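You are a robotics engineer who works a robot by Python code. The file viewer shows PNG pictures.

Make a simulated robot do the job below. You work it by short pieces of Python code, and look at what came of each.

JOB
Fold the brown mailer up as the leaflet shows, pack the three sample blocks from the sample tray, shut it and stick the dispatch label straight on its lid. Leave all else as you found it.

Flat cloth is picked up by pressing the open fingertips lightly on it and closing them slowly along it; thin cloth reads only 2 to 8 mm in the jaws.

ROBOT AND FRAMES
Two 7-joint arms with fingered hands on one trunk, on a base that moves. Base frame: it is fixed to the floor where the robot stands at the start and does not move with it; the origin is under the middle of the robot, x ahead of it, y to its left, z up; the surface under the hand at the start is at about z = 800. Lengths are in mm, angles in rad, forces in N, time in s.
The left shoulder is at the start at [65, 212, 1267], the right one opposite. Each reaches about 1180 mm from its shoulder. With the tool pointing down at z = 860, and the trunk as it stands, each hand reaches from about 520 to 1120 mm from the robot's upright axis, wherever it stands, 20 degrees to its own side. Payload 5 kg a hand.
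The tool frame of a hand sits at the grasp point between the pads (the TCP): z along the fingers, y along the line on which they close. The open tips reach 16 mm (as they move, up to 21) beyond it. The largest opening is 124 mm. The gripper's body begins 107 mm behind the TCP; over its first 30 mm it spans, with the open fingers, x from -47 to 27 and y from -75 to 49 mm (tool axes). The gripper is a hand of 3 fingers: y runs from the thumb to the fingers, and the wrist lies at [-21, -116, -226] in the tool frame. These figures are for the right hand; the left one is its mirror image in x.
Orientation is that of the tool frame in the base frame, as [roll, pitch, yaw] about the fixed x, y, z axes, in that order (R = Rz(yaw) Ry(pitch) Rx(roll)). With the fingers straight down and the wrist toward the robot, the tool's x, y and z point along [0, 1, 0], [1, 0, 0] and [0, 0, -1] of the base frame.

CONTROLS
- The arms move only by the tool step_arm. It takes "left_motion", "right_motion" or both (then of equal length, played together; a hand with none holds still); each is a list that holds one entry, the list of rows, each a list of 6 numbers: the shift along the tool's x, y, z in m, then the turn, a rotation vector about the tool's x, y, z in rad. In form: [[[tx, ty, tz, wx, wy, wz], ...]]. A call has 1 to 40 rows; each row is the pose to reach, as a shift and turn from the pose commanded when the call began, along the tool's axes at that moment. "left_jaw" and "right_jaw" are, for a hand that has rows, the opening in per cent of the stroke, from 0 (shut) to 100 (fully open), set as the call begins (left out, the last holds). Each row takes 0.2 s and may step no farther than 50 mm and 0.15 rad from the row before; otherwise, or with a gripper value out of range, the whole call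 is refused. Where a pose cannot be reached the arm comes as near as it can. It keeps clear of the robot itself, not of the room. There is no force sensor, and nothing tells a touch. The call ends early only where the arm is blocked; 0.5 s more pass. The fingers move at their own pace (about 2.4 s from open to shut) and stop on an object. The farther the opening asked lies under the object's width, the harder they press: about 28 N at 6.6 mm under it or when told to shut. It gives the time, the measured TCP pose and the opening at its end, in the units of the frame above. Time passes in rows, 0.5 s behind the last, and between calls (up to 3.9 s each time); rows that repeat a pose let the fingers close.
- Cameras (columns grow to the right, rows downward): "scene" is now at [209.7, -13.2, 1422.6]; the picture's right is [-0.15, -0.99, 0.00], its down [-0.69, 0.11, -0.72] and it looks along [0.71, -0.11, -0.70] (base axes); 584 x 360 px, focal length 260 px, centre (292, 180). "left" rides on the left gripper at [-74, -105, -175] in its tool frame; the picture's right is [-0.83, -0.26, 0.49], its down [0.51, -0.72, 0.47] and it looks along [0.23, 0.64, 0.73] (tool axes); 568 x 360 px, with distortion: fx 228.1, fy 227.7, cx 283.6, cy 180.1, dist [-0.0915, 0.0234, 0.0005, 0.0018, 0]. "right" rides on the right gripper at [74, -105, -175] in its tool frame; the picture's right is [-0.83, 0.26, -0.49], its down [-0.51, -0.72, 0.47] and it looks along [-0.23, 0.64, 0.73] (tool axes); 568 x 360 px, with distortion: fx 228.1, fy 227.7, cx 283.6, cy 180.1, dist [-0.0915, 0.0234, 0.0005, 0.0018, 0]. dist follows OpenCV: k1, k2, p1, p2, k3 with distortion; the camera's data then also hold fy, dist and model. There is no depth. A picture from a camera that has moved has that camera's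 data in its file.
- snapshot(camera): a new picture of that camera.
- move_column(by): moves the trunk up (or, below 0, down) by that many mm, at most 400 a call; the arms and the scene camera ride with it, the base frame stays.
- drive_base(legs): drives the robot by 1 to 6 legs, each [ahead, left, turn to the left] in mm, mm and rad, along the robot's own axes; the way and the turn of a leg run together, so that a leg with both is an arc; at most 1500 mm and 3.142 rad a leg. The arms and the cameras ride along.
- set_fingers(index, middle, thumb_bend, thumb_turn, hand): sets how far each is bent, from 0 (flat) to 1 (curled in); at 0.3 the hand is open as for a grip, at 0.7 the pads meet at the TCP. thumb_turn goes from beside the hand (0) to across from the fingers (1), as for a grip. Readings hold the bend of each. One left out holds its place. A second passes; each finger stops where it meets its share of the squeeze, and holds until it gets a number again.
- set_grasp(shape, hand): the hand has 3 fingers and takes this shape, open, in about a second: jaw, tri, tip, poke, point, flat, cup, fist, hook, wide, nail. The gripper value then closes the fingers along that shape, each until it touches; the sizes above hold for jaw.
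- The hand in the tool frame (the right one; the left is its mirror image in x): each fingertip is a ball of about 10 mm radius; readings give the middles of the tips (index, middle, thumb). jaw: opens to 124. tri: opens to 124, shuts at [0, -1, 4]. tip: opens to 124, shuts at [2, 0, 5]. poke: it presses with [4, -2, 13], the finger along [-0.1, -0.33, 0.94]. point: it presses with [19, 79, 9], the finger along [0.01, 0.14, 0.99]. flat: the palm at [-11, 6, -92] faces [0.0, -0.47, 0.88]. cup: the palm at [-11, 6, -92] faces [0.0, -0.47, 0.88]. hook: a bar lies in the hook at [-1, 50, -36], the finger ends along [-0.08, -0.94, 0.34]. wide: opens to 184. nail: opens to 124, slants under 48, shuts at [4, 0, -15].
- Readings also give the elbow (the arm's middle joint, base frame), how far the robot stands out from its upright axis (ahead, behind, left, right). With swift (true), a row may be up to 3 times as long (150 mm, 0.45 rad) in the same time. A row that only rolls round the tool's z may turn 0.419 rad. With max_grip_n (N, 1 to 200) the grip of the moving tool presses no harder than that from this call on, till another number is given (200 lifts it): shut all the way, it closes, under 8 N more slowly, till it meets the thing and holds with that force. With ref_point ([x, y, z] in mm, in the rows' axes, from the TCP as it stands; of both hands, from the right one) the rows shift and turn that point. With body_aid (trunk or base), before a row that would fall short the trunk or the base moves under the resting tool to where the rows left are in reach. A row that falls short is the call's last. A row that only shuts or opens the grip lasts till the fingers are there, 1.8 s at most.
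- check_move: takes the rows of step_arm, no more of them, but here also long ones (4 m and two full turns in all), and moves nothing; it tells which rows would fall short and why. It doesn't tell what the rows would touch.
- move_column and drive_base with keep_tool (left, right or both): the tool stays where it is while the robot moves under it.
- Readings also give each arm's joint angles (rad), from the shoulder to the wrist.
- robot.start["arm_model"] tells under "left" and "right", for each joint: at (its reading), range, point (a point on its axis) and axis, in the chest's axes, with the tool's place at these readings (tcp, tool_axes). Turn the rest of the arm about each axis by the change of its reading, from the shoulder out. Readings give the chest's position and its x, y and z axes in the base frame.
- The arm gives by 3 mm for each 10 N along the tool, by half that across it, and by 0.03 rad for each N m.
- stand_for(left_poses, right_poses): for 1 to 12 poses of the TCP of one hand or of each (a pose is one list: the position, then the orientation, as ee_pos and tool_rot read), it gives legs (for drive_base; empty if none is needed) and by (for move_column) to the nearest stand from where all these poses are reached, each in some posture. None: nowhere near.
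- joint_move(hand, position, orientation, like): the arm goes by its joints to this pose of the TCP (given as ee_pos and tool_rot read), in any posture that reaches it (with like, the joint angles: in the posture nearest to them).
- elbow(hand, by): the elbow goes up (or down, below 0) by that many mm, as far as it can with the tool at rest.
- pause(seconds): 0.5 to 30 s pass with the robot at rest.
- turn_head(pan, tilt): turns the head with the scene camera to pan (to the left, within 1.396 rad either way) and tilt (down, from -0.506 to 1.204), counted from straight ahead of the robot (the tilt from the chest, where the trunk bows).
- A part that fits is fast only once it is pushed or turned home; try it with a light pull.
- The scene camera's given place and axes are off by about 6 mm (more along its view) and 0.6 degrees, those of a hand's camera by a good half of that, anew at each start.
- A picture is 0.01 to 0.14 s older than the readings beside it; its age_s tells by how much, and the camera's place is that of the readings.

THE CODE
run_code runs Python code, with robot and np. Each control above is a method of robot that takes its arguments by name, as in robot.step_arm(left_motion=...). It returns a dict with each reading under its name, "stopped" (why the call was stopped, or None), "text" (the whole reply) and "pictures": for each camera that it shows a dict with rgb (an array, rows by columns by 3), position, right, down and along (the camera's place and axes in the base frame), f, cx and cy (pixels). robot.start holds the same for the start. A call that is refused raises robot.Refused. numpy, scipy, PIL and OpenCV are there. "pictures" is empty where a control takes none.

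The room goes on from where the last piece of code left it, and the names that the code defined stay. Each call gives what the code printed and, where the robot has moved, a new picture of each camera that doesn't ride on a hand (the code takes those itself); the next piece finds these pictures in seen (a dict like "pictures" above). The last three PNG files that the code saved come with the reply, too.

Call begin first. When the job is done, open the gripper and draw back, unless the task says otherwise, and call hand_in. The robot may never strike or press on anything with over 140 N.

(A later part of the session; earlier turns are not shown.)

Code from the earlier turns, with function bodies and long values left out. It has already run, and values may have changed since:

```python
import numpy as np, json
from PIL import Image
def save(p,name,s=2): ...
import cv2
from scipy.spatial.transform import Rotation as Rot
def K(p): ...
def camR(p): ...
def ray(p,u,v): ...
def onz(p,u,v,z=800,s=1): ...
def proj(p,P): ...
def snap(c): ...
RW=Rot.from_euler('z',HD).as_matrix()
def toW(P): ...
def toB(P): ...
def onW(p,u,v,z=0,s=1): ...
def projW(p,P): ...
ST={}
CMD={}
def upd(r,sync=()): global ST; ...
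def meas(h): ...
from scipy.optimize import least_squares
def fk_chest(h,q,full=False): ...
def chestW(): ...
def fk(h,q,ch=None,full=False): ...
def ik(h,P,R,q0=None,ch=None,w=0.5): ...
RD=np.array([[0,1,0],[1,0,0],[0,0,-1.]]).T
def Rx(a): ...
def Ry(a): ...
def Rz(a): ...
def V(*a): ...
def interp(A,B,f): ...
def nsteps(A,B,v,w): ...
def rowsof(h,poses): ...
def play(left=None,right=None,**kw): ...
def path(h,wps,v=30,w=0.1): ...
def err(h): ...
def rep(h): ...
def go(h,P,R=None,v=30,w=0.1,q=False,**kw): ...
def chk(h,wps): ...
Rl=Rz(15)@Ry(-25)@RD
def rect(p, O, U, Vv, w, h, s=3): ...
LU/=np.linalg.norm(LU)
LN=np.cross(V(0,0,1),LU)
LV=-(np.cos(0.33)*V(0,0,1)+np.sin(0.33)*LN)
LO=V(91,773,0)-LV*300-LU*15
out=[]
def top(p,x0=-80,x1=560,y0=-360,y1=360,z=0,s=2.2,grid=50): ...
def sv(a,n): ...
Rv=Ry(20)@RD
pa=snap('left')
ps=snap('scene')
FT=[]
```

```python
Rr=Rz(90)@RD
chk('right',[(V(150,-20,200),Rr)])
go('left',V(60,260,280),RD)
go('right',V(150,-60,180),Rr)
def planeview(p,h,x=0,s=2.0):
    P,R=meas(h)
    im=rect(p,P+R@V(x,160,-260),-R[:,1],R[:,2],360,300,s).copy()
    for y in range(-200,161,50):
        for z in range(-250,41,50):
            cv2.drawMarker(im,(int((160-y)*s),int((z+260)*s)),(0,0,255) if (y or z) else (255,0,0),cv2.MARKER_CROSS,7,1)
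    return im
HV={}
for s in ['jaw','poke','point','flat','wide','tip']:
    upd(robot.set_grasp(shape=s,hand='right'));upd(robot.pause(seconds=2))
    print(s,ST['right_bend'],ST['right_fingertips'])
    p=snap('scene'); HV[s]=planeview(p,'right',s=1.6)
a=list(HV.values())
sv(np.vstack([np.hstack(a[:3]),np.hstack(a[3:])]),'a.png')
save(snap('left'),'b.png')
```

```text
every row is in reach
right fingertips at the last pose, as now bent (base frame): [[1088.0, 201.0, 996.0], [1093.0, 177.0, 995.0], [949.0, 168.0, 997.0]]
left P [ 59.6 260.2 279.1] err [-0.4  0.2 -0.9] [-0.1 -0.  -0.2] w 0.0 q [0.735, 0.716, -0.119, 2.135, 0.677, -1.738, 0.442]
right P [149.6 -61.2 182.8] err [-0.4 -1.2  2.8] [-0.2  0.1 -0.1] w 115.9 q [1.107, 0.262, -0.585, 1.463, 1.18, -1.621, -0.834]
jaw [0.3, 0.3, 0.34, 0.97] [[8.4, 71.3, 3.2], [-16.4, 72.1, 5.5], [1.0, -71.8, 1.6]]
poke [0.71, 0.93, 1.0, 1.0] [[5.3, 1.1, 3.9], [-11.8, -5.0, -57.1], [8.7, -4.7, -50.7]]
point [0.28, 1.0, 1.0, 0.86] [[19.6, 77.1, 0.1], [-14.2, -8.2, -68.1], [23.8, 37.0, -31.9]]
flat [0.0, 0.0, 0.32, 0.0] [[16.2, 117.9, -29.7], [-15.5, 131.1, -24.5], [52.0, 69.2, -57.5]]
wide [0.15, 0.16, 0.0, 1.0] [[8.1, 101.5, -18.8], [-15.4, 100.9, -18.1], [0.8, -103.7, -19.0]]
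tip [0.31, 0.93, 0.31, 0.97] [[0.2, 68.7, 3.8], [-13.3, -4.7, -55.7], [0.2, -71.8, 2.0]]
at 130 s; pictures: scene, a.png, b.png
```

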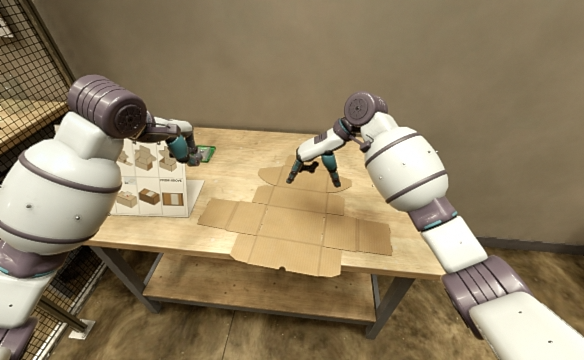

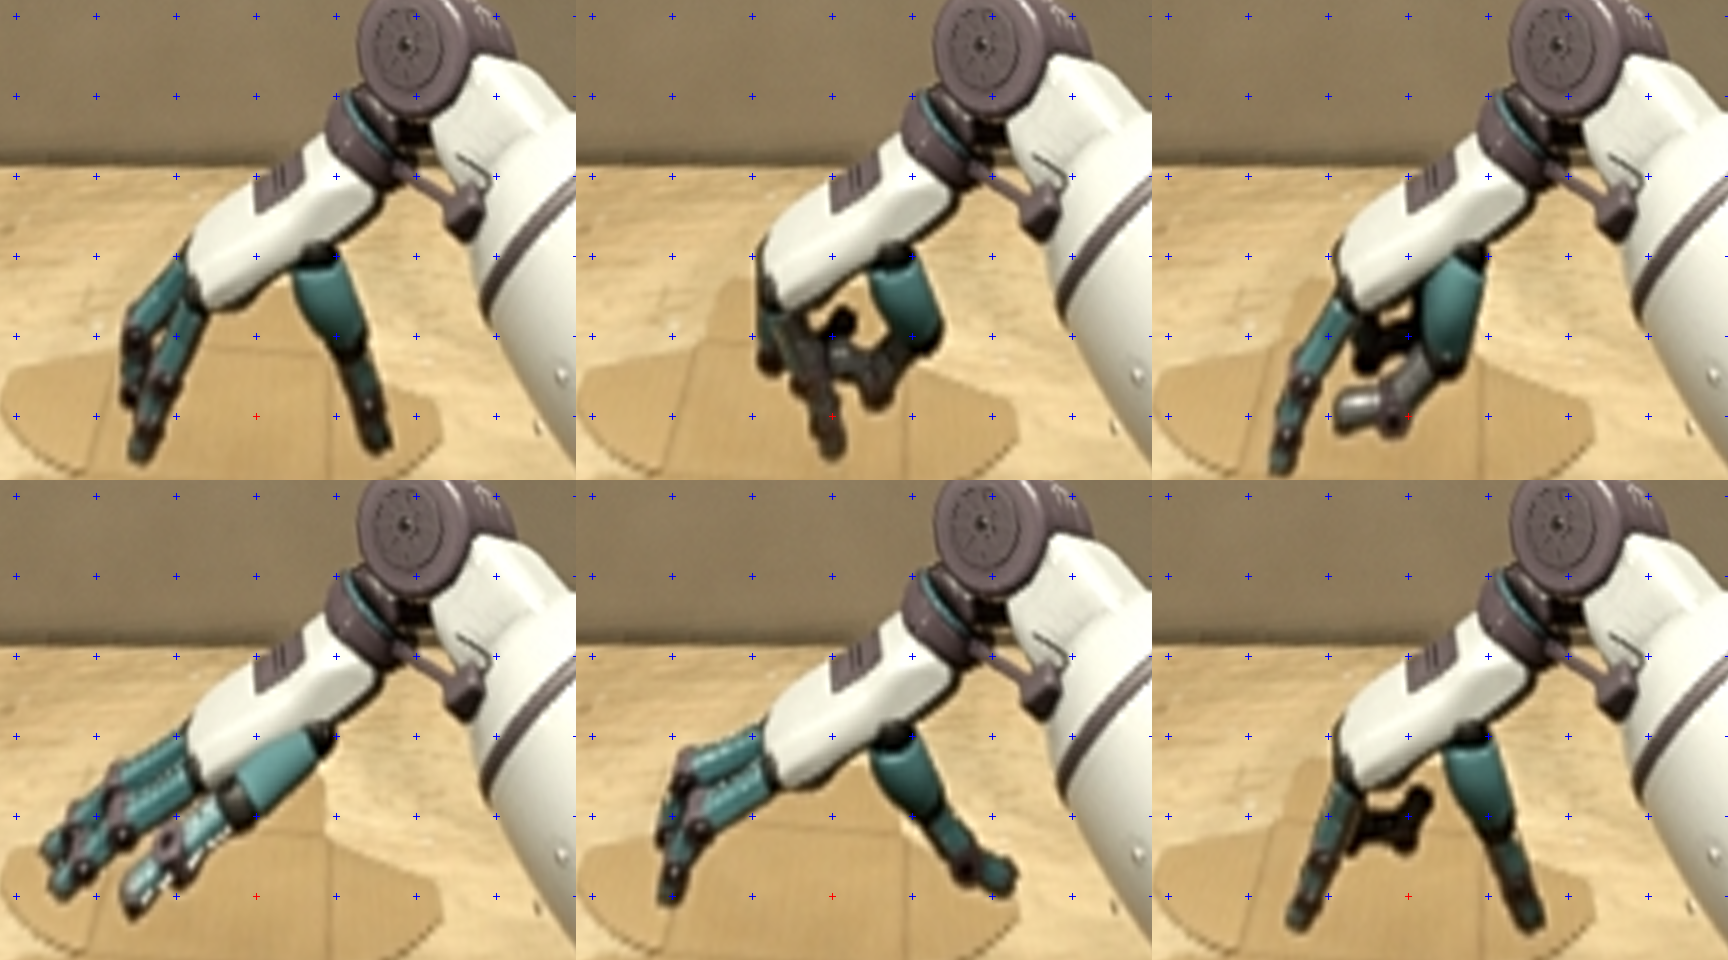

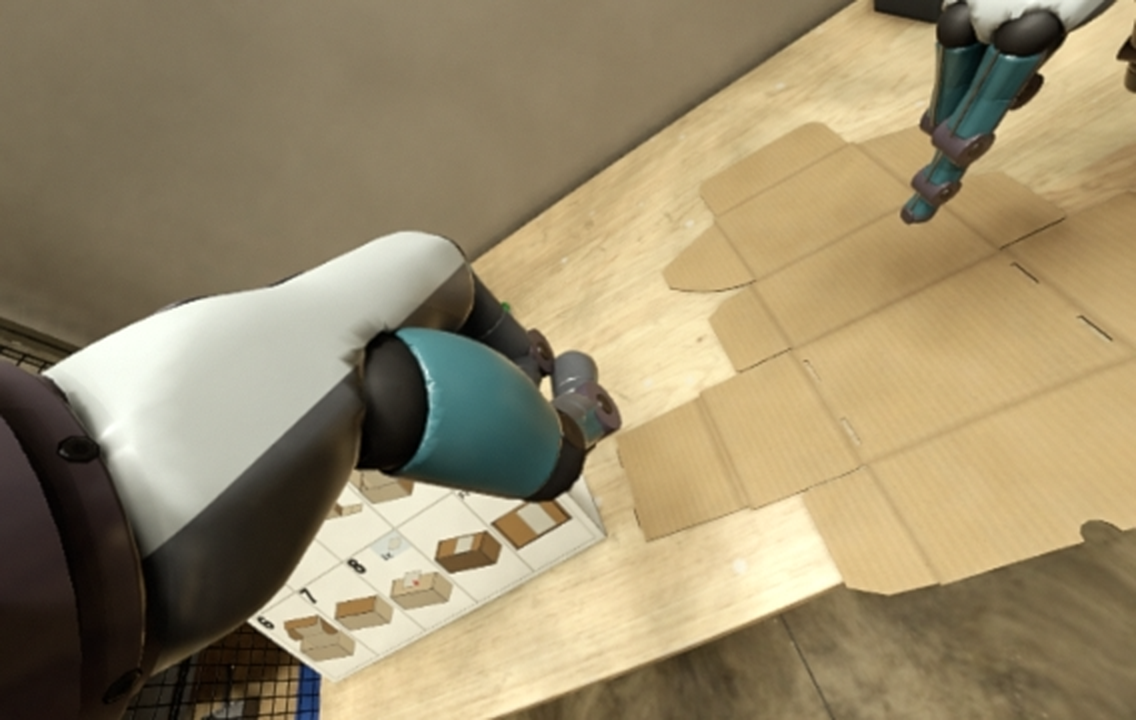

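```python
upd(robot.set_grasp(shape='fist',hand='right'))
VIEWS=[]
def mir(P,R):
    M=np.diag([1,-1,1.]); return M@P, M@R@np.diag([-1,1,1.])
go('right',V(100,-350,260),RD,q=True)
poses=[(V(150,170,120),Ry(15)@RD),(V(250,120,70),Rz(-35)@Ry(10)@RD),(V(200,0,100),Rz(-70)@Ry(5)@RD),(V(330,120,200),Rz(-10)@Ry(20)@RD),(V(130,100,60),Rz(15)@Ry(-10)@RD),(V(220,60,200),Rx(-20)@Rz(-30)@Ry(15)@RD)]
for P,R in poses:
    go('left',P,R); VIEWS.append(('left',snap('left')))
go('left',V(60,220,280),RD)
for P,R in poses:
    P,R=mir(P,R); P=P+V(0,-30,0)
    go('right',P,R); VIEWS.append(('right',snap('right')))
go('right',V(60,-350,280),RD)
for pan,tilt in [(0.1,0.75),(-0.4,0.5),(0.5,0.6),(0.1,0.35)]:
    upd(robot.turn_head(pan=pan,tilt=tilt)); upd(robot.pause(seconds=0.5)); VIEWS.append(('scene',snap('scene')))
upd(robot.turn_head(pan=0.1,tilt=0.65))
sv(np.vstack([np.hstack([top(p,s=0.6,grid=0) for c,p in VIEWS[i:i+4]]) for i in range(0,16,4)]),'a.png')
```

```text
left P [151.6 170.1 120.4] err [1.6 0.1 0.4] [ 0.1  0.1 -0. ] w 0.0 q [0.881, 0.489, -0.41, 1.686, 0.532, -1.681, 0.414]
left P [249.7 120.   68.3] err [-0.3  0.  -1.7] [ 0.1  0.  -0.1] w 0.0 q [1.035, 0.396, -0.518, 1.295, 0.768, -1.367, -0.26]
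left P [197.5   1.9  99.5] err [-2.5  1.9 -0.5] [ 0.1 -0.  -0.2] w 0.0 q [1.056, 0.339, -0.588, 1.377, 1.025, -1.457, -0.696]
left P [329.3 120.6 200.2] err [-0.7  0.6  0.2] [-0.2  0.4  0.3] w 0.0 q [1.377, 0.264, -0.562, 0.956, 0.618, -1.588, 0.11]
left P [129.8  98.   59.2] err [-0.2 -2.  -0.8] [0.1 0.1 0.1] w 0.0 q [0.651, 0.469, -0.585, 1.909, -0.033, -1.414, 0.902]
left P [218.7  61.  199.9] err [-1.3  1.  -0.1] [ 0.   0.2 -0.2] w 0.0 q [1.112, 0.459, -0.517, 1.442, 1.075, -1.447, 0.014]
left P [ 60.2 220.2 281.9] err [0.2 0.2 1.9] [0.2 0.1 0. ] w 0.0 q [0.853, 0.845, -0.354, 2.159, 0.742, -1.663, 0.651]
right P [ 147.9 -203.   120.3] err [-2.1 -3.   0.3] [-0.3 -0.1 -0.2] w 0.1 q [0.894, 0.321, -0.464, 1.702, 0.384, -1.754, 0.489]
right P [ 250.  -151.7   71. ] err [-0.  -1.7  1. ] [-0.3  0.4 -0.2] w 0.1 q [1.052, 0.253, -0.555, 1.288, 0.641, -1.396, -0.15]
right P [202.  -33.3 100.3] err [ 2.  -3.3  0.3] [ 0.1 -0.1 -0.2] w 0.1 q [1.084, 0.18, -0.628, 1.316, 0.908, -1.435, -0.613]
right P [ 330.2 -150.5  197.7] err [ 0.2 -0.5 -2.3] [ 0.   0.3 -0.2] w 119.3 q [1.386, 0.117, -0.564, 0.922, 0.517, -1.593, 0.202]
right P [ 132.6 -131.5   57. ] err [ 2.6 -1.5 -3. ] [-0.2 -0.  -0.1] w 119.3 q [0.714, 0.309, -0.702, 1.843, -0.162, -1.497, 0.962]
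right P [222.1 -93.  199.6] err [ 2.1 -3.  -0.4] [-0.3 -0.1  0.1] w 119.3 q [1.122, 0.3, -0.543, 1.438, 0.929, -1.456, 0.112]
right P [  62.7 -350.8  279.4] err [ 2.7 -0.8 -0.6] [ 0.  -0.   0.1] w 119.3 q [0.838, 0.78, -0.318, 2.162, 0.693, -1.71, 0.625]
at 179 s; pictures: scene, a.png
```

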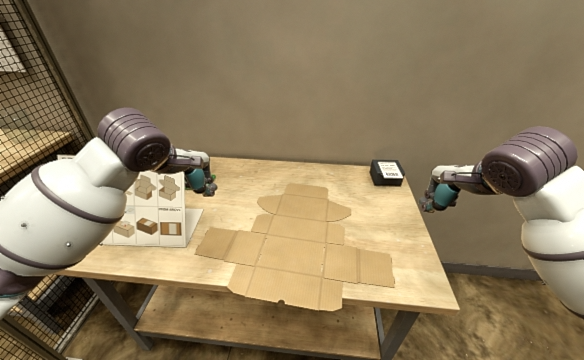

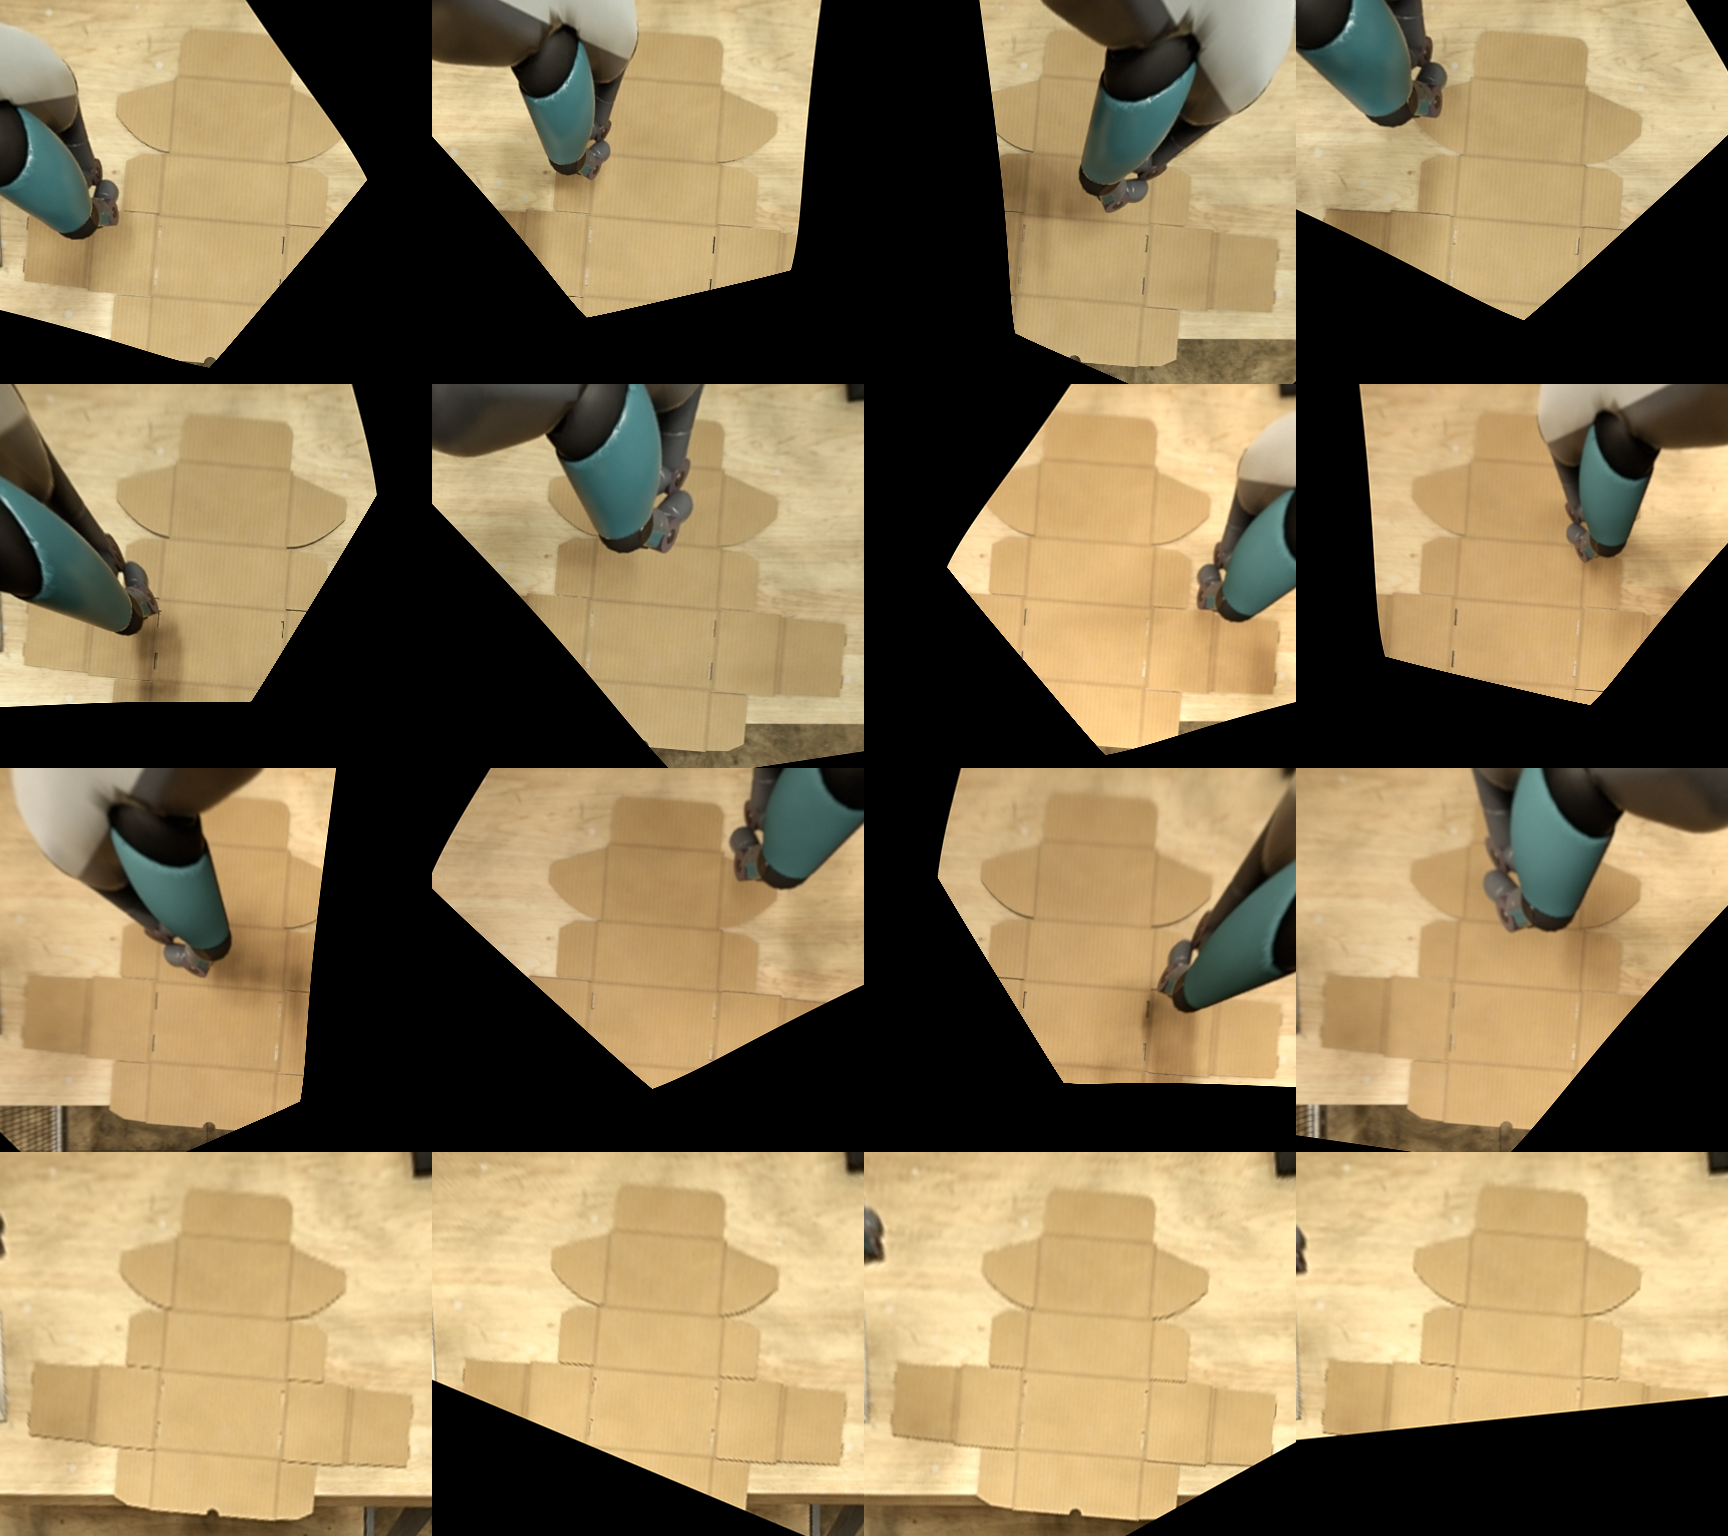

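```python
import pickle
X0,X1,Y0,Y1=-40,660,-400,340
def hp(p):
    im=rect(p,V(X1,Y1,1),V(0,-1,0),V(-1,0,0),Y1-Y0,X1-X0,1).astype('f4')
    m=(im[...,0]>120)&(im[...,0]>im[...,2]+25)
    g=np.log(im.mean(2)+10); g=cv2.GaussianBlur(g,(0,0),1.8)-cv2.GaussianBlur(g,(0,0),7)
    m=cv2.morphologyEx(m.astype('u1'),cv2.MORPH_CLOSE,np.ones((5,5),'u1'))
    return g,cv2.erode(m,np.ones((15,15),'u1'))
H=[hp(p) for c,p in VIEWS]
M=[]
hw=24;sr=14
for i in range(len(H)):
    g,m=H[i]
    pts=cv2.goodFeaturesToTrack(g,45,0.03,30,mask=cv2.erode(m,np.ones((2*hw+1,)*2,'u1'),borderValue=0,borderType=cv2.BORDER_CONSTANT),blockSize=15)
    if pts is None: continue
    for u,v in pts[:,0].astype(int):
        if u<hw+sr or v<hw+sr or u>=g.shape[1]-hw-sr or v>=g.shape[0]-hw-sr: continue
        T=g[v-hw:v+hw+1,u-hw:u+hw+1]
        for j in range(len(H)):
            if j==i: continue
            g2,m2=H[j]
            if m2[v-hw:v+hw+1,u-hw:u+hw+1].min()==0: continue
            c=cv2.matchTemplate(g2[v-hw-sr:v+hw+sr+1,u-hw-sr:u+hw+sr+1],T,cv2.TM_CCOEFF_NORMED)
            y,x=np.unravel_index(c.argmax(),c.shape)
            if c.max()<0.85 or not(0<x<2*sr and 0<y<2*sr): continue
            dx=0.5*(c[y,x-1]-c[y,x+1])/(c[y,x-1]-2*c[y,x]+c[y,x+1]);dy=0.5*(c[y-1,x]-c[y+1,x])/(c[y-1,x]-2*c[y,x]+c[y+1,x])
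            M.append((i,j,X1-v,Y1-u,X1-(v+y-sr+dy),Y1-(u+x-sr+dx)))
M=np.array(M);print(len(M))
CP=np.array([toW(p['position']) for c,p in VIEWS]);CR=np.array([RW.T@camR(p) for c,p in VIEWS]);CI=np.array([['left','right','scene'].index(c) for c,p in VIEWS])
I=M[:,0].astype(int);J=M[:,1].astype(int)
ra=np.einsum('nij,ni->nj',CR[I],np.c_[M[:,2:4],np.ones(len(M))]-CP[I]);rb=np.einsum('nij,ni->nj',CR[J],np.c_[M[:,4:6],np.ones(len(M))]-CP[J])
def res(x):
    c=x[:18].reshape(3,6)[CI];e=x[19:].reshape(-1,6)
    R=CR@Rot.from_rotvec((c[:,3:]+e[:,3:])/1000).as_matrix();P=CP+np.einsum('nij,nj->ni',CR,c[:,:3]+e[:,:3])
    def hit(I,r):
        w=np.einsum('nij,nj->ni',R[I],r); return P[I]+w*((x[18]-P[I][:,2])/w[:,2])[:,None]
    d=(hit(I,ra)-hit(J,rb))[:,:2].ravel()/2
    return np.r_[d,x[:18]/np.r_[[2.5]*3,[4]*3,[2.5]*3,[4]*3,[5]*3,[8]*3],(x[18]-1)/5,(e/np.r_[[.7]*3,[2]*3]).ravel()]
x0=np.zeros(19+6*len(VIEWS));x0[18]=1
s=least_squares(res,x0,loss='soft_l1')
print(np.median(abs(res(x0)[:2*len(M)]))*2,np.median(abs(s.fun[:2*len(M)]))*2)
print(s.x[:18].reshape(3,6),s.x[18]);print(s.x[19:].reshape(-1,6))
CAL=dict(zip(['left','right','scene'],s.x[:18].reshape(3,6)))
```

```text
3909
2.8800661824646028 0.35843267325532224
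[[ 1.8 -1.6 -0.4 -0.9 -3.6 -2.7]
 [ 0.6  2.2 -2.7 -0.  -6.   2.5]
 [-1.7 -0.5 -5.4  5.2 -0.8 -4.9]] 2.06532998294638
[[ 0.3  0.3  0.4 -1.2  0.3 -1.8]
 [ 0.2 -1.1 -0.3  0.7 -0.2  1. ]
 [ 0.2 -0.  -0.8 -0.5 -1.7  1.4]
 [ 0.3  0.4 -0.3  0.5  0.4  0.1]
 [-0.4 -0.4  0.7  0.1 -1.7 -3.4]
 [-0.8  0.3  0.3 -0.   2.   0.4]
 [-0.3 -1.1  0.3  0.1 -1.4 -0.6]
 [-0.2 -1.1 -0.4  0.8  1.2 -0.9]
 [-0.5  0.5 -0.4  0.3 -0.3 -0.3]
 [ 0.3  0.5 -0.4 -0.6 -0.5  0.6]
 [ 0.2  0.4  0.3  0.4 -0.1  1.5]
 [ 0.6  0.2  0.2 -0.9  0.1  0.4]
 [ 0.  -0.5 -0.1  0.4  0.2 -0.2]
 [-0.1 -0.4 -0.3 -0.7 -1.3  0.5]
 [ 0.4  0.2  0.9  0.3  1.1 -0.3]
 [-0.4  0.8 -0.2  0.2 -0.  -0.2]]
at 179 s; pictures: none, as the robot has not moved
```

```python
def fix(c,p,e=np.zeros(6)):
    p=dict(p); R=camR(p); k=CAL[c]+e
    p['position']=np.array(p['position'])+R@k[:3]; R=R@Rot.from_rotvec(k[3:]/1000).as_matrix()
    p['right'],p['down'],p['along']=R.T; return p
def snap(c): return fix(c,robot.snapshot(camera=c)['pictures'][c])
E=s.x[19:].reshape(-1,6)
VF=[fix(c,p,e) for (c,p),e in zip(VIEWS,E)]
BOX=dict(c=V(125,-5,0),yaw=-4.4)
def B2W(P): return BOX['c']+np.array(P,float)@Rz(BOX['yaw']).T
def W2B(P): return (np.array(P,float)-BOX['c'])@Rz(BOX['yaw'])
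def btop(p,a0,a1,b0,b1,z=2,s=3):
    R=Rz(BOX['yaw']); return rect(p,B2W([a1,b1,z]),-R[:,1],-R[:,0],b1-b0,a1-a0,s).copy()
def bgrid(im,a0,a1,b0,b1,s,g=20):
    for x in range(int(np.ceil(a0/g))*g,int(a1)+1,g):
        cv2.putText(im,str(x),(2,int((a1-x)*s)+4),0,0.4,(0,0,255),1,cv2.LINE_AA)
        for y in range(int(np.ceil(b0/g))*g,int(b1)+1,g):
            cv2.drawMarker(im,(int(round((b1-y)*s)),int(round((a1-x)*s))),(0,0,255),cv2.MARKER_CROSS,5,1)
    for y in range(int(np.ceil(b0/g))*g,int(b1)+1,g):
        cv2.putText(im,str(y),(int((b1-y)*s)-12,im.shape[0]-4),0,0.4,(0,0,255),1,cv2.LINE_AA)
    return im
def mosaic(ps,*a,**k):
    A=[]
    for p in ps:
        im=btop(p,*a,**k).astype('f4')
        m=((im[...,0]<125)|(im[...,0]<im[...,2]+25)).astype('u1'); m=cv2.dilate(cv2.morphologyEx(m,cv2.MORPH_OPEN,np.ones((13,13),'u1')),np.ones((15,15),'u1'))
        im[m>0]=np.nan; A.append(im)
    return np.nan_to_num(np.nanmean(A,0))
import warnings; warnings.simplefilter('ignore')
im=mosaic(VF[:12],-180,400,-340,340,s=2.5)
im=np.clip((im-[200,160,110])*2.5+[190,160,120],0,255).astype('u1')
sv(bgrid(im,-180,400,-340,340,2.5),'a.png')
im=np.vstack([btop(VF[k],-80,80,60,340,s=5) for k in (4,)]+[btop(VF[2],-80,80,-340,-60,s=5)])
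sv(im,'b.png')
```

```text
at 179 s; pictures: a.png, b.png
```

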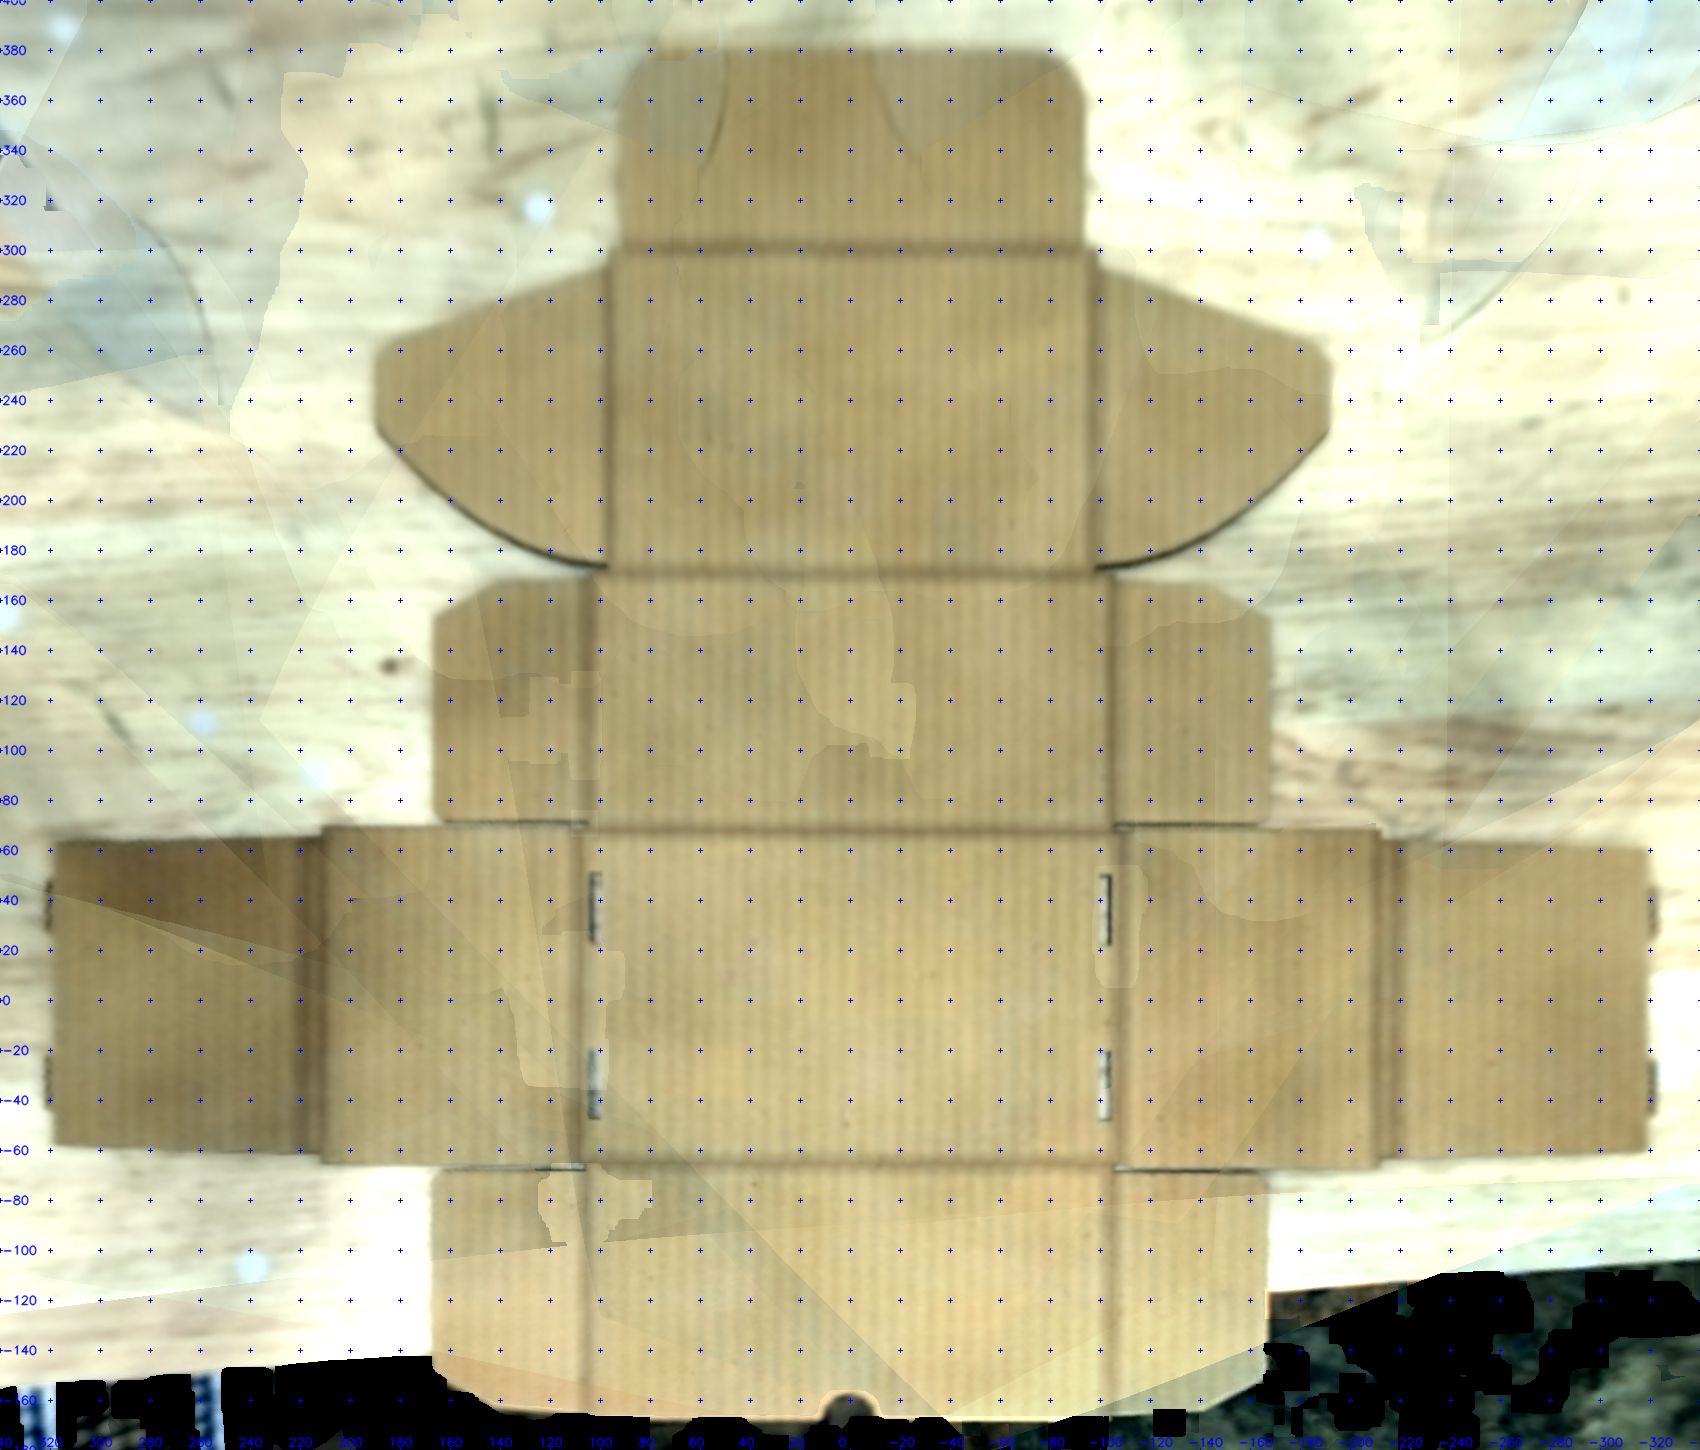

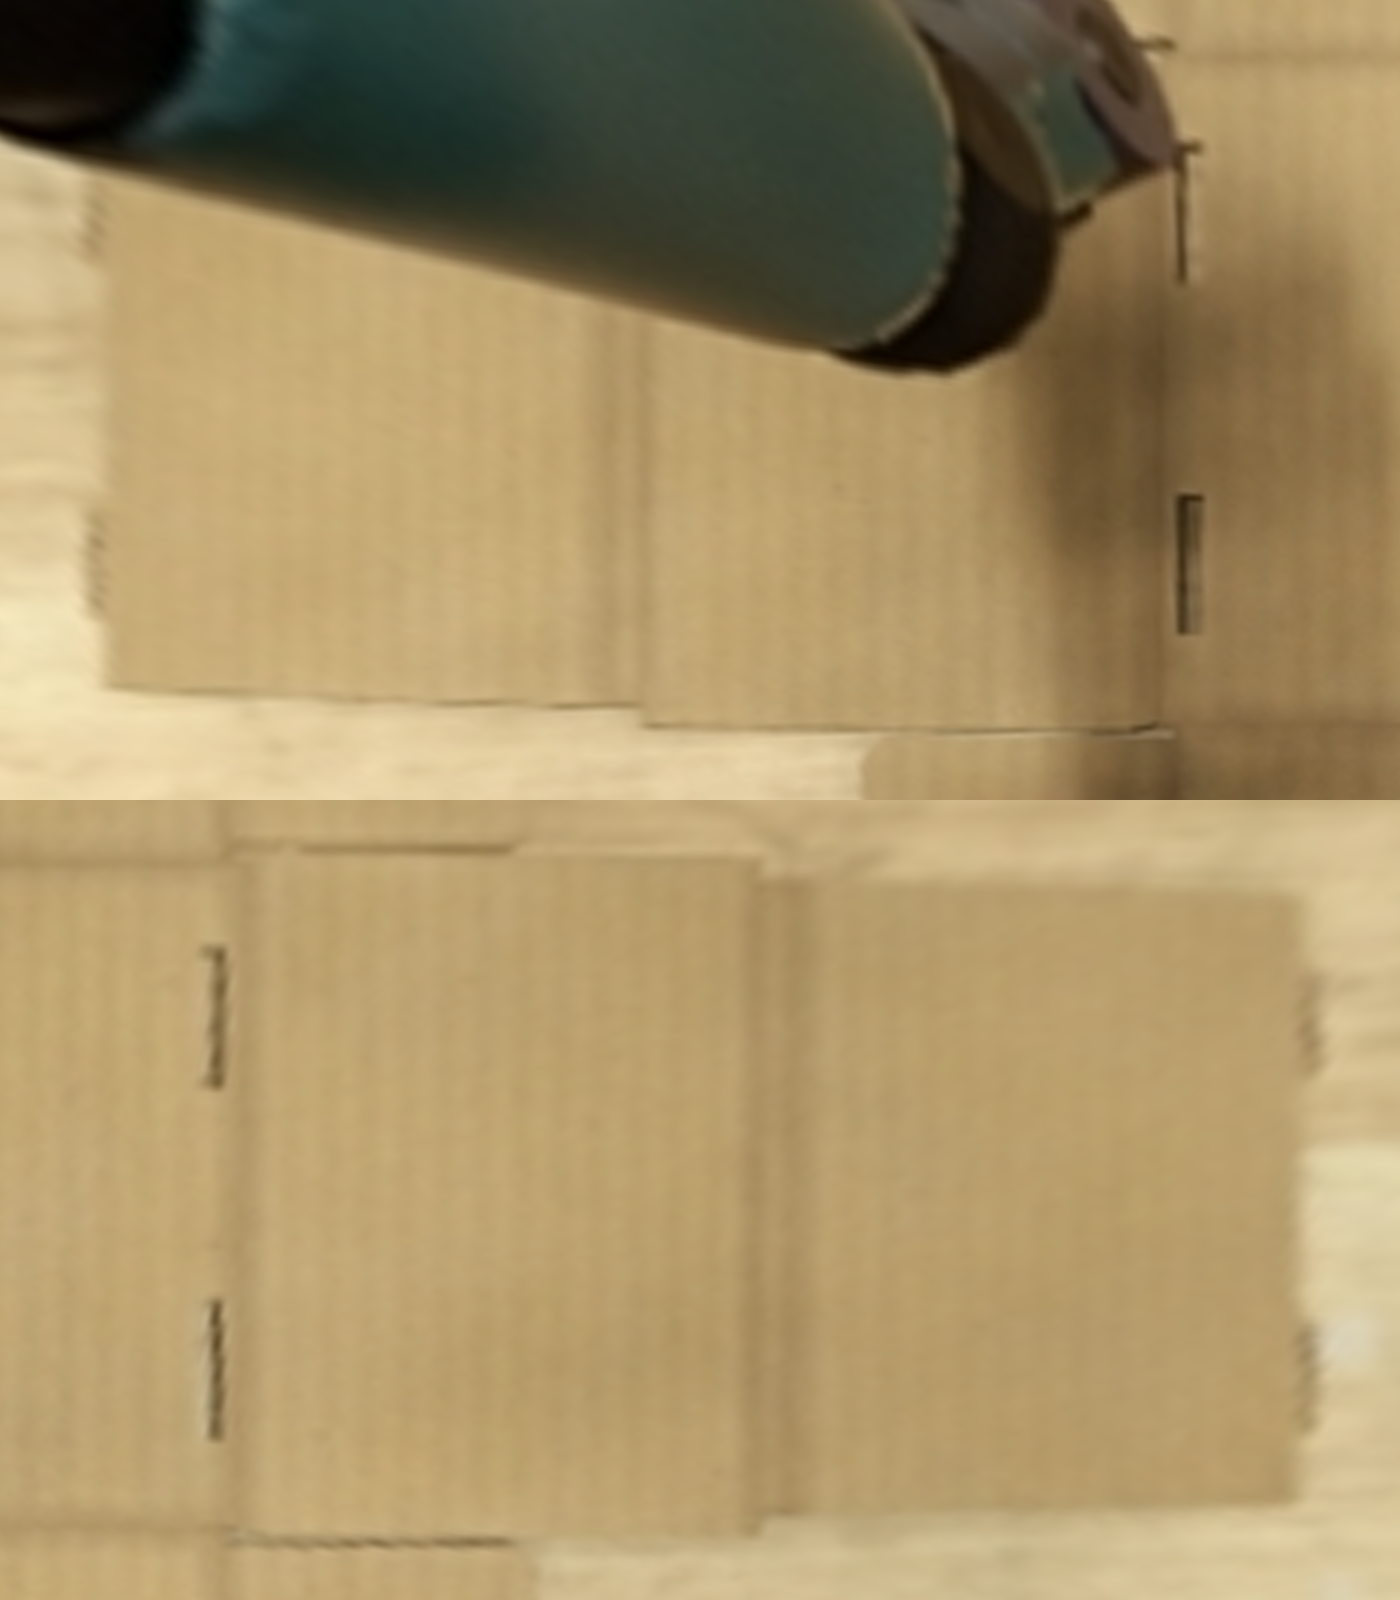

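```python
BOX=dict(c=B2W([1.3,-0.3,0]),yaw=-4.6)
go('right',V(190,-140,190),Rz(90)@RD)
go('left',V(70,60,200),Rz(15)@Ry(-45)@RD)
HV={}
def grab(n):
    upd(robot.pause(seconds=2.5))
    print(n,ST['right_bend'],ST['right_fingertips'])
    p=snap('left'); HV[n]=(p,meas('right'),ST['right_fingertips'],planeview(p,'right',x=10,s=1.6))
for sname in ['jaw','poke','point','flat']:
    upd(robot.set_grasp(shape=sname,hand='right')); grab(sname)
upd(robot.set_grasp(shape='jaw',hand='right'))
def jaw(h,val,n=9,**kw):
    ok=play(**{h:[CMD[h]]*n,h+'_jaw':val},**kw); return ST[h+'_grip_width']
jaw('right',0); grab('shut')
upd(robot.set_fingers(index=0,middle=1,thumb_bend=1,thumb_turn=0.7,hand='right')); grab('straight')
a=[v[3] for v in HV.values()]
sv(np.vstack([np.hstack(a[:3]),np.hstack(a[3:])]),'a.png')
save(HV['jaw'][0],'b.png')
```

```text
right P [ 189.2 -141.9  189.7] err [-0.8 -1.9 -0.3] [-0.1  0.3 -0. ] w 119.3 q [1.204, 0.396, -0.658, 1.353, 1.349, -1.573, -0.939]
left P [ 68.1  59.1 199.9] err [-1.9 -0.9 -0.1] [-0.1 -0.  -0. ] w 0.0 q [0.553, 0.534, -0.771, 2.232, -0.703, -1.365, 1.126]
jaw [0.3, 0.3, 0.3, 0.97] [[9.0, 71.0, 4.9], [-16.0, 72.5, 5.2], [0.0, -72.5, 1.3]]
poke [0.71, 0.93, 1.0, 1.0] [[4.0, 0.2, 4.3], [-13.0, -4.2, -56.8], [8.2, -3.5, -49.6]]
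point [0.28, 1.0, 0.99, 0.87] [[19.2, 77.9, -0.9], [-13.7, -8.2, -68.7], [22.4, 36.6, -31.9]]
flat [0.0, 0.0, 0.7, 0.0] [[15.7, 117.9, -29.8], [-14.9, 130.4, -23.9], [52.6, 68.3, -58.3]]
shut [0.43, 0.74, 0.77, 1.0] [[7.2, 42.8, 10.3], [-15.3, -3.7, 0.4], [4.0, 21.2, -8.1]]
straight [0.14, 0.98, 1.0, 0.82] [[13.6, 97.2, -10.1], [-13.7, -13.2, -66.2], [27.5, 42.9, -43.1]]
at 214 s; pictures: scene, a.png, b.png
```

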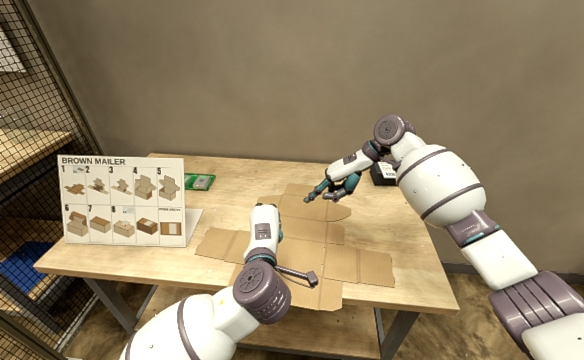

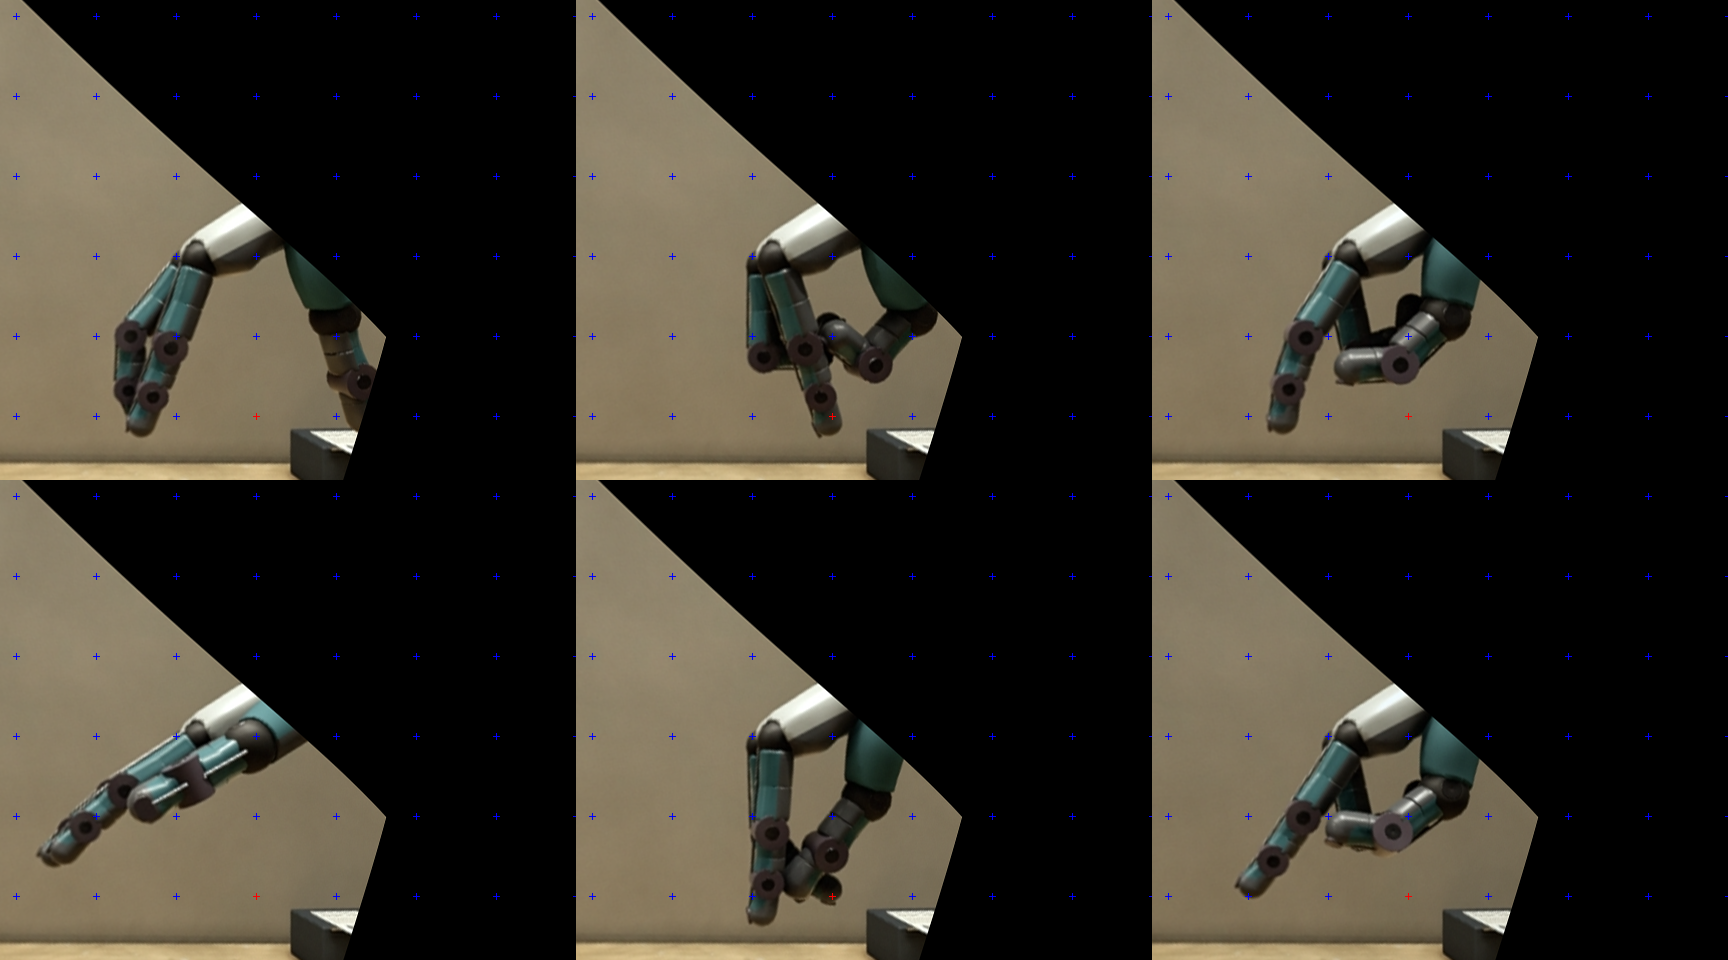

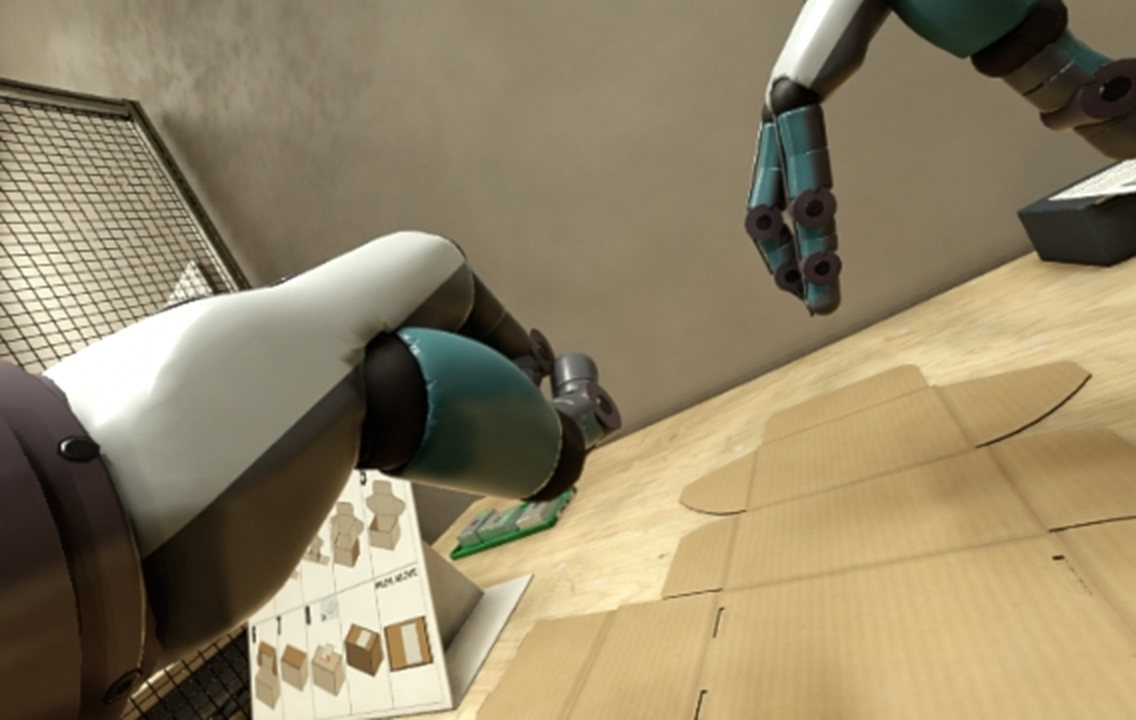

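```python
A_,B_=66.5,108.
def sym(pts): return pts+[(a,-b) for a,b in pts[::-1]]
PAN={}  # name:(parent, hinge point(a,b), outward dir(a,b), polygon)
PAN['base']=(None,None,None,sym([(-A_,B_),(A_,B_)]))
PAN['F']=('base',(-A_,0),(-1,0),sym([(-A_,105),(-169,105),(-169,11),(-162,9),(-158,0.1)]))
PAN['K']=('base',(A_,0),(1,0),sym([(A_,105),(170,105)]))
PAN['L']=('K',(170,0),(1,0),sym([(170,97.5),(300,97.5)]))
PAN['T']=('L',(300,0),(1,0),sym([(300,93.5),(360,93.5),(374,88),(380,74)]))
for n,g in (('l',1),('r',-1)):
    m=lambda pts:[(a,g*b) for a,b in pts]
    PAN['eF'+n]=('F',(0,g*105),(0,g),m([(-69.5,105),(-69.5,163),(-73,167.5),(-152,167.5),(-166.5,143),(-167,105)]))
    PAN['eK'+n]=('K',(0,g*105),(0,g),m([(69.5,105),(69.5,163),(73,167.5),(152,167.5),(166.5,143),(167,105)]))
    PAN['W'+n]=('L',(0,g*97.5),(0,g),m([(172,97.5),(176,120),(186,142),(200,162),(227,191),(255,191.5),(262,186),(292,97.5)]))
    PAN['S'+n]=('base',(0,g*B_),(0,g),m([(-68,B_),(-68,211),(68,211),(68,B_)]))
    PAN['R'+n]=('S'+n,(0,g*211),(0,g),m([(-64,211),(-64,218.5),(64,218.5),(64,211)]))
    PAN['I'+n]=('R'+n,(0,g*218.5),(0,g),m([(-64,218.5),(-61,319),(-46,319),(-44,322),(-26,322),(-24,319),(24,319),(26,322),(44,322),(46,319),(61,319),(64,218.5)]))
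ANG={k:0. for k in PAN}
def ptf(n,ang):
    par,h,d,_=PAN[n]
    if par is None: return np.eye(3),np.zeros(3)
    R,t=ptf(par,ang); h=V(*h,1); ax=np.cross(V(*d,0),V(0,0,1))
    Ri=Rot.from_rotvec(ax*np.radians(ang[n])).as_matrix()
    return R@Ri, t+R@(h-Ri@h)
def ppt(n,a,b,z=1,**over):
    R,t=ptf(n,{**ANG,**over}); return R@V(a,b,z)+t
def BR(): return Rz(BOX['yaw'])@Ry(BOX.get('pitch',0))@Rx(BOX.get('roll',0))
def B2W(P): return BOX['c']+np.array(P,float)@BR().T
def W2B(P): return (np.array(P,float)-BOX['c'])@BR()
def ppoly(n,ang=None):
    R,t=ptf(n,ang or ANG); P=np.array([V(a,b,1) for a,b in PAN[n][3]]); return P@R.T+t
def view(p,s=3,crop=None,ov=True,names=None,pts=None):
    im=np.array(Image.fromarray(p['rgb']).resize((p['rgb'].shape[1]*s,p['rgb'].shape[0]*s),Image.LANCZOS))
    def pr(P):
        q=(toB(P)-p['position'])@camR(p); ok=(q[:,2]>20)&(np.hypot(q[:,0],q[:,1])<1.9*q[:,2])
        return (projW(p,P)+.5)*s-.5,ok
    if ov:
        for n in names or PAN:
            P=B2W(ppoly(n))
            for A,B in zip(P,np.roll(P,-1,0)):
                k=max(2,int(np.linalg.norm(B-A)/4)); uv,ok=pr(A+(B-A)*np.linspace(0,1,k)[:,None])
                for u,v in uv[ok]: cv2.circle(im,(int(round(u)),int(round(v))),1,(0,0,255),-1)
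    if pts is not None:
        uv,ok=pr(np.atleast_2d(pts))
        for u,v in uv[ok]: cv2.drawMarker(im,(int(round(u)),int(round(v))),(255,0,0),cv2.MARKER_CROSS,9,1)
    if crop is not None:
        u0,v0,u1,v1=crop; im=im[v0*s:v1*s,u0*s:u1*s]
    return im
def scene(name='s.png',s=5,ov=True,names=None,w=150,h=105,at=None,pts=None):
    global PS
    PS=snap('scene'); u,v=projW(PS,B2W([20,0,80] if at is None else at))[0].astype(int)
    u0=int(np.clip(u-w,0,584-2*w));v0=int(np.clip(v-h,0,360-2*h)); PS['crop']=(u0,v0,s)
    sv(view(PS,s,(u0,v0,u0+2*w,v0+2*h),ov,names,pts),name)
PH={}
def hand(h,name=None,s=3,ov=True,names=None,pts=None):
    PH[h]=snap(h); sv(view(PH[h],s,None,ov,names,pts),name or h+'.png')
def tips(h): 
    P,R=meas(h); return W2B(P+np.array(ST[h+'_fingertips'])@R.T)
def tp(Pb,Rb,off=(0,0,0)):
    # pose that puts the tool point off at box point Pb; Rb = tool axes in box frame
    R=Rz(BOX['yaw'])@Rb; return B2W(Pb)-R@np.array(off,float),R
def shape(h,s,t=2.0):
    upd(robot.set_grasp(shape=s,hand=h)); 
    if t: upd(robot.pause(seconds=t))
    print(h,s,ST[h+'_bend'],ST[h+'_fingertips'])
def fingers(h,t=2.0,**k):
    upd(robot.set_fingers(hand=h,**k))
    if t: upd(robot.pause(seconds=t))
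    print(h,ST[h+'_bend'],ST[h+'_fingertips'])
go('left',V(-100,60,200),Ry(-40)@RD)
shape('right','jaw',3); shape('left','flat',3)
go('right',*tp([45,-10,40],Rz(90)@Rx(0)@RD))
RF=Ry(-40)@RD; MT=V(15,131,-24)
chk('left',[tp([-220,-10,60],RF,MT),tp([-220,-10,-16],RF,MT),tp([-152,-10,-16],RF,MT),tp([-80,-10,86],RF,MT),tp([-10,-10,70],RF,MT)])
scene()
```

```text
left P [-59.5  60.3 196.5] err [40.5  0.3 -3.5] [ 0.3 -1.4  3.7] w 0.0 q [0.365, 0.745, -0.803, 2.51, -0.656, -1.312, 1.145]
right jaw [0.3, 0.3, 0.33, 0.97] [[7.8, 70.3, 4.2], [-15.3, 70.9, 5.5], [0.6, -72.5, 1.9]]
left flat [0.0, 0.0, 0.7, 0.0] [[-17.5, 120.0, -32.0], [15.2, 131.5, -24.4], [-51.1, 68.5, -57.8]]
right P [169.  -20.2  41.1] err [-1.3 -1.2  1.1] [-0.3  0.   0. ] w 117.7 q [1.07, 0.241, -0.759, 1.267, 1.159, -1.328, -0.894]
every row is in reach
left fingertips at the last pose, as now bent (base frame): [[1009.0, 177.0, 872.0], [1043.0, 170.0, 873.0], [965.0, 226.0, 858.0]]
at 225 s; pictures: scene, s.png
```

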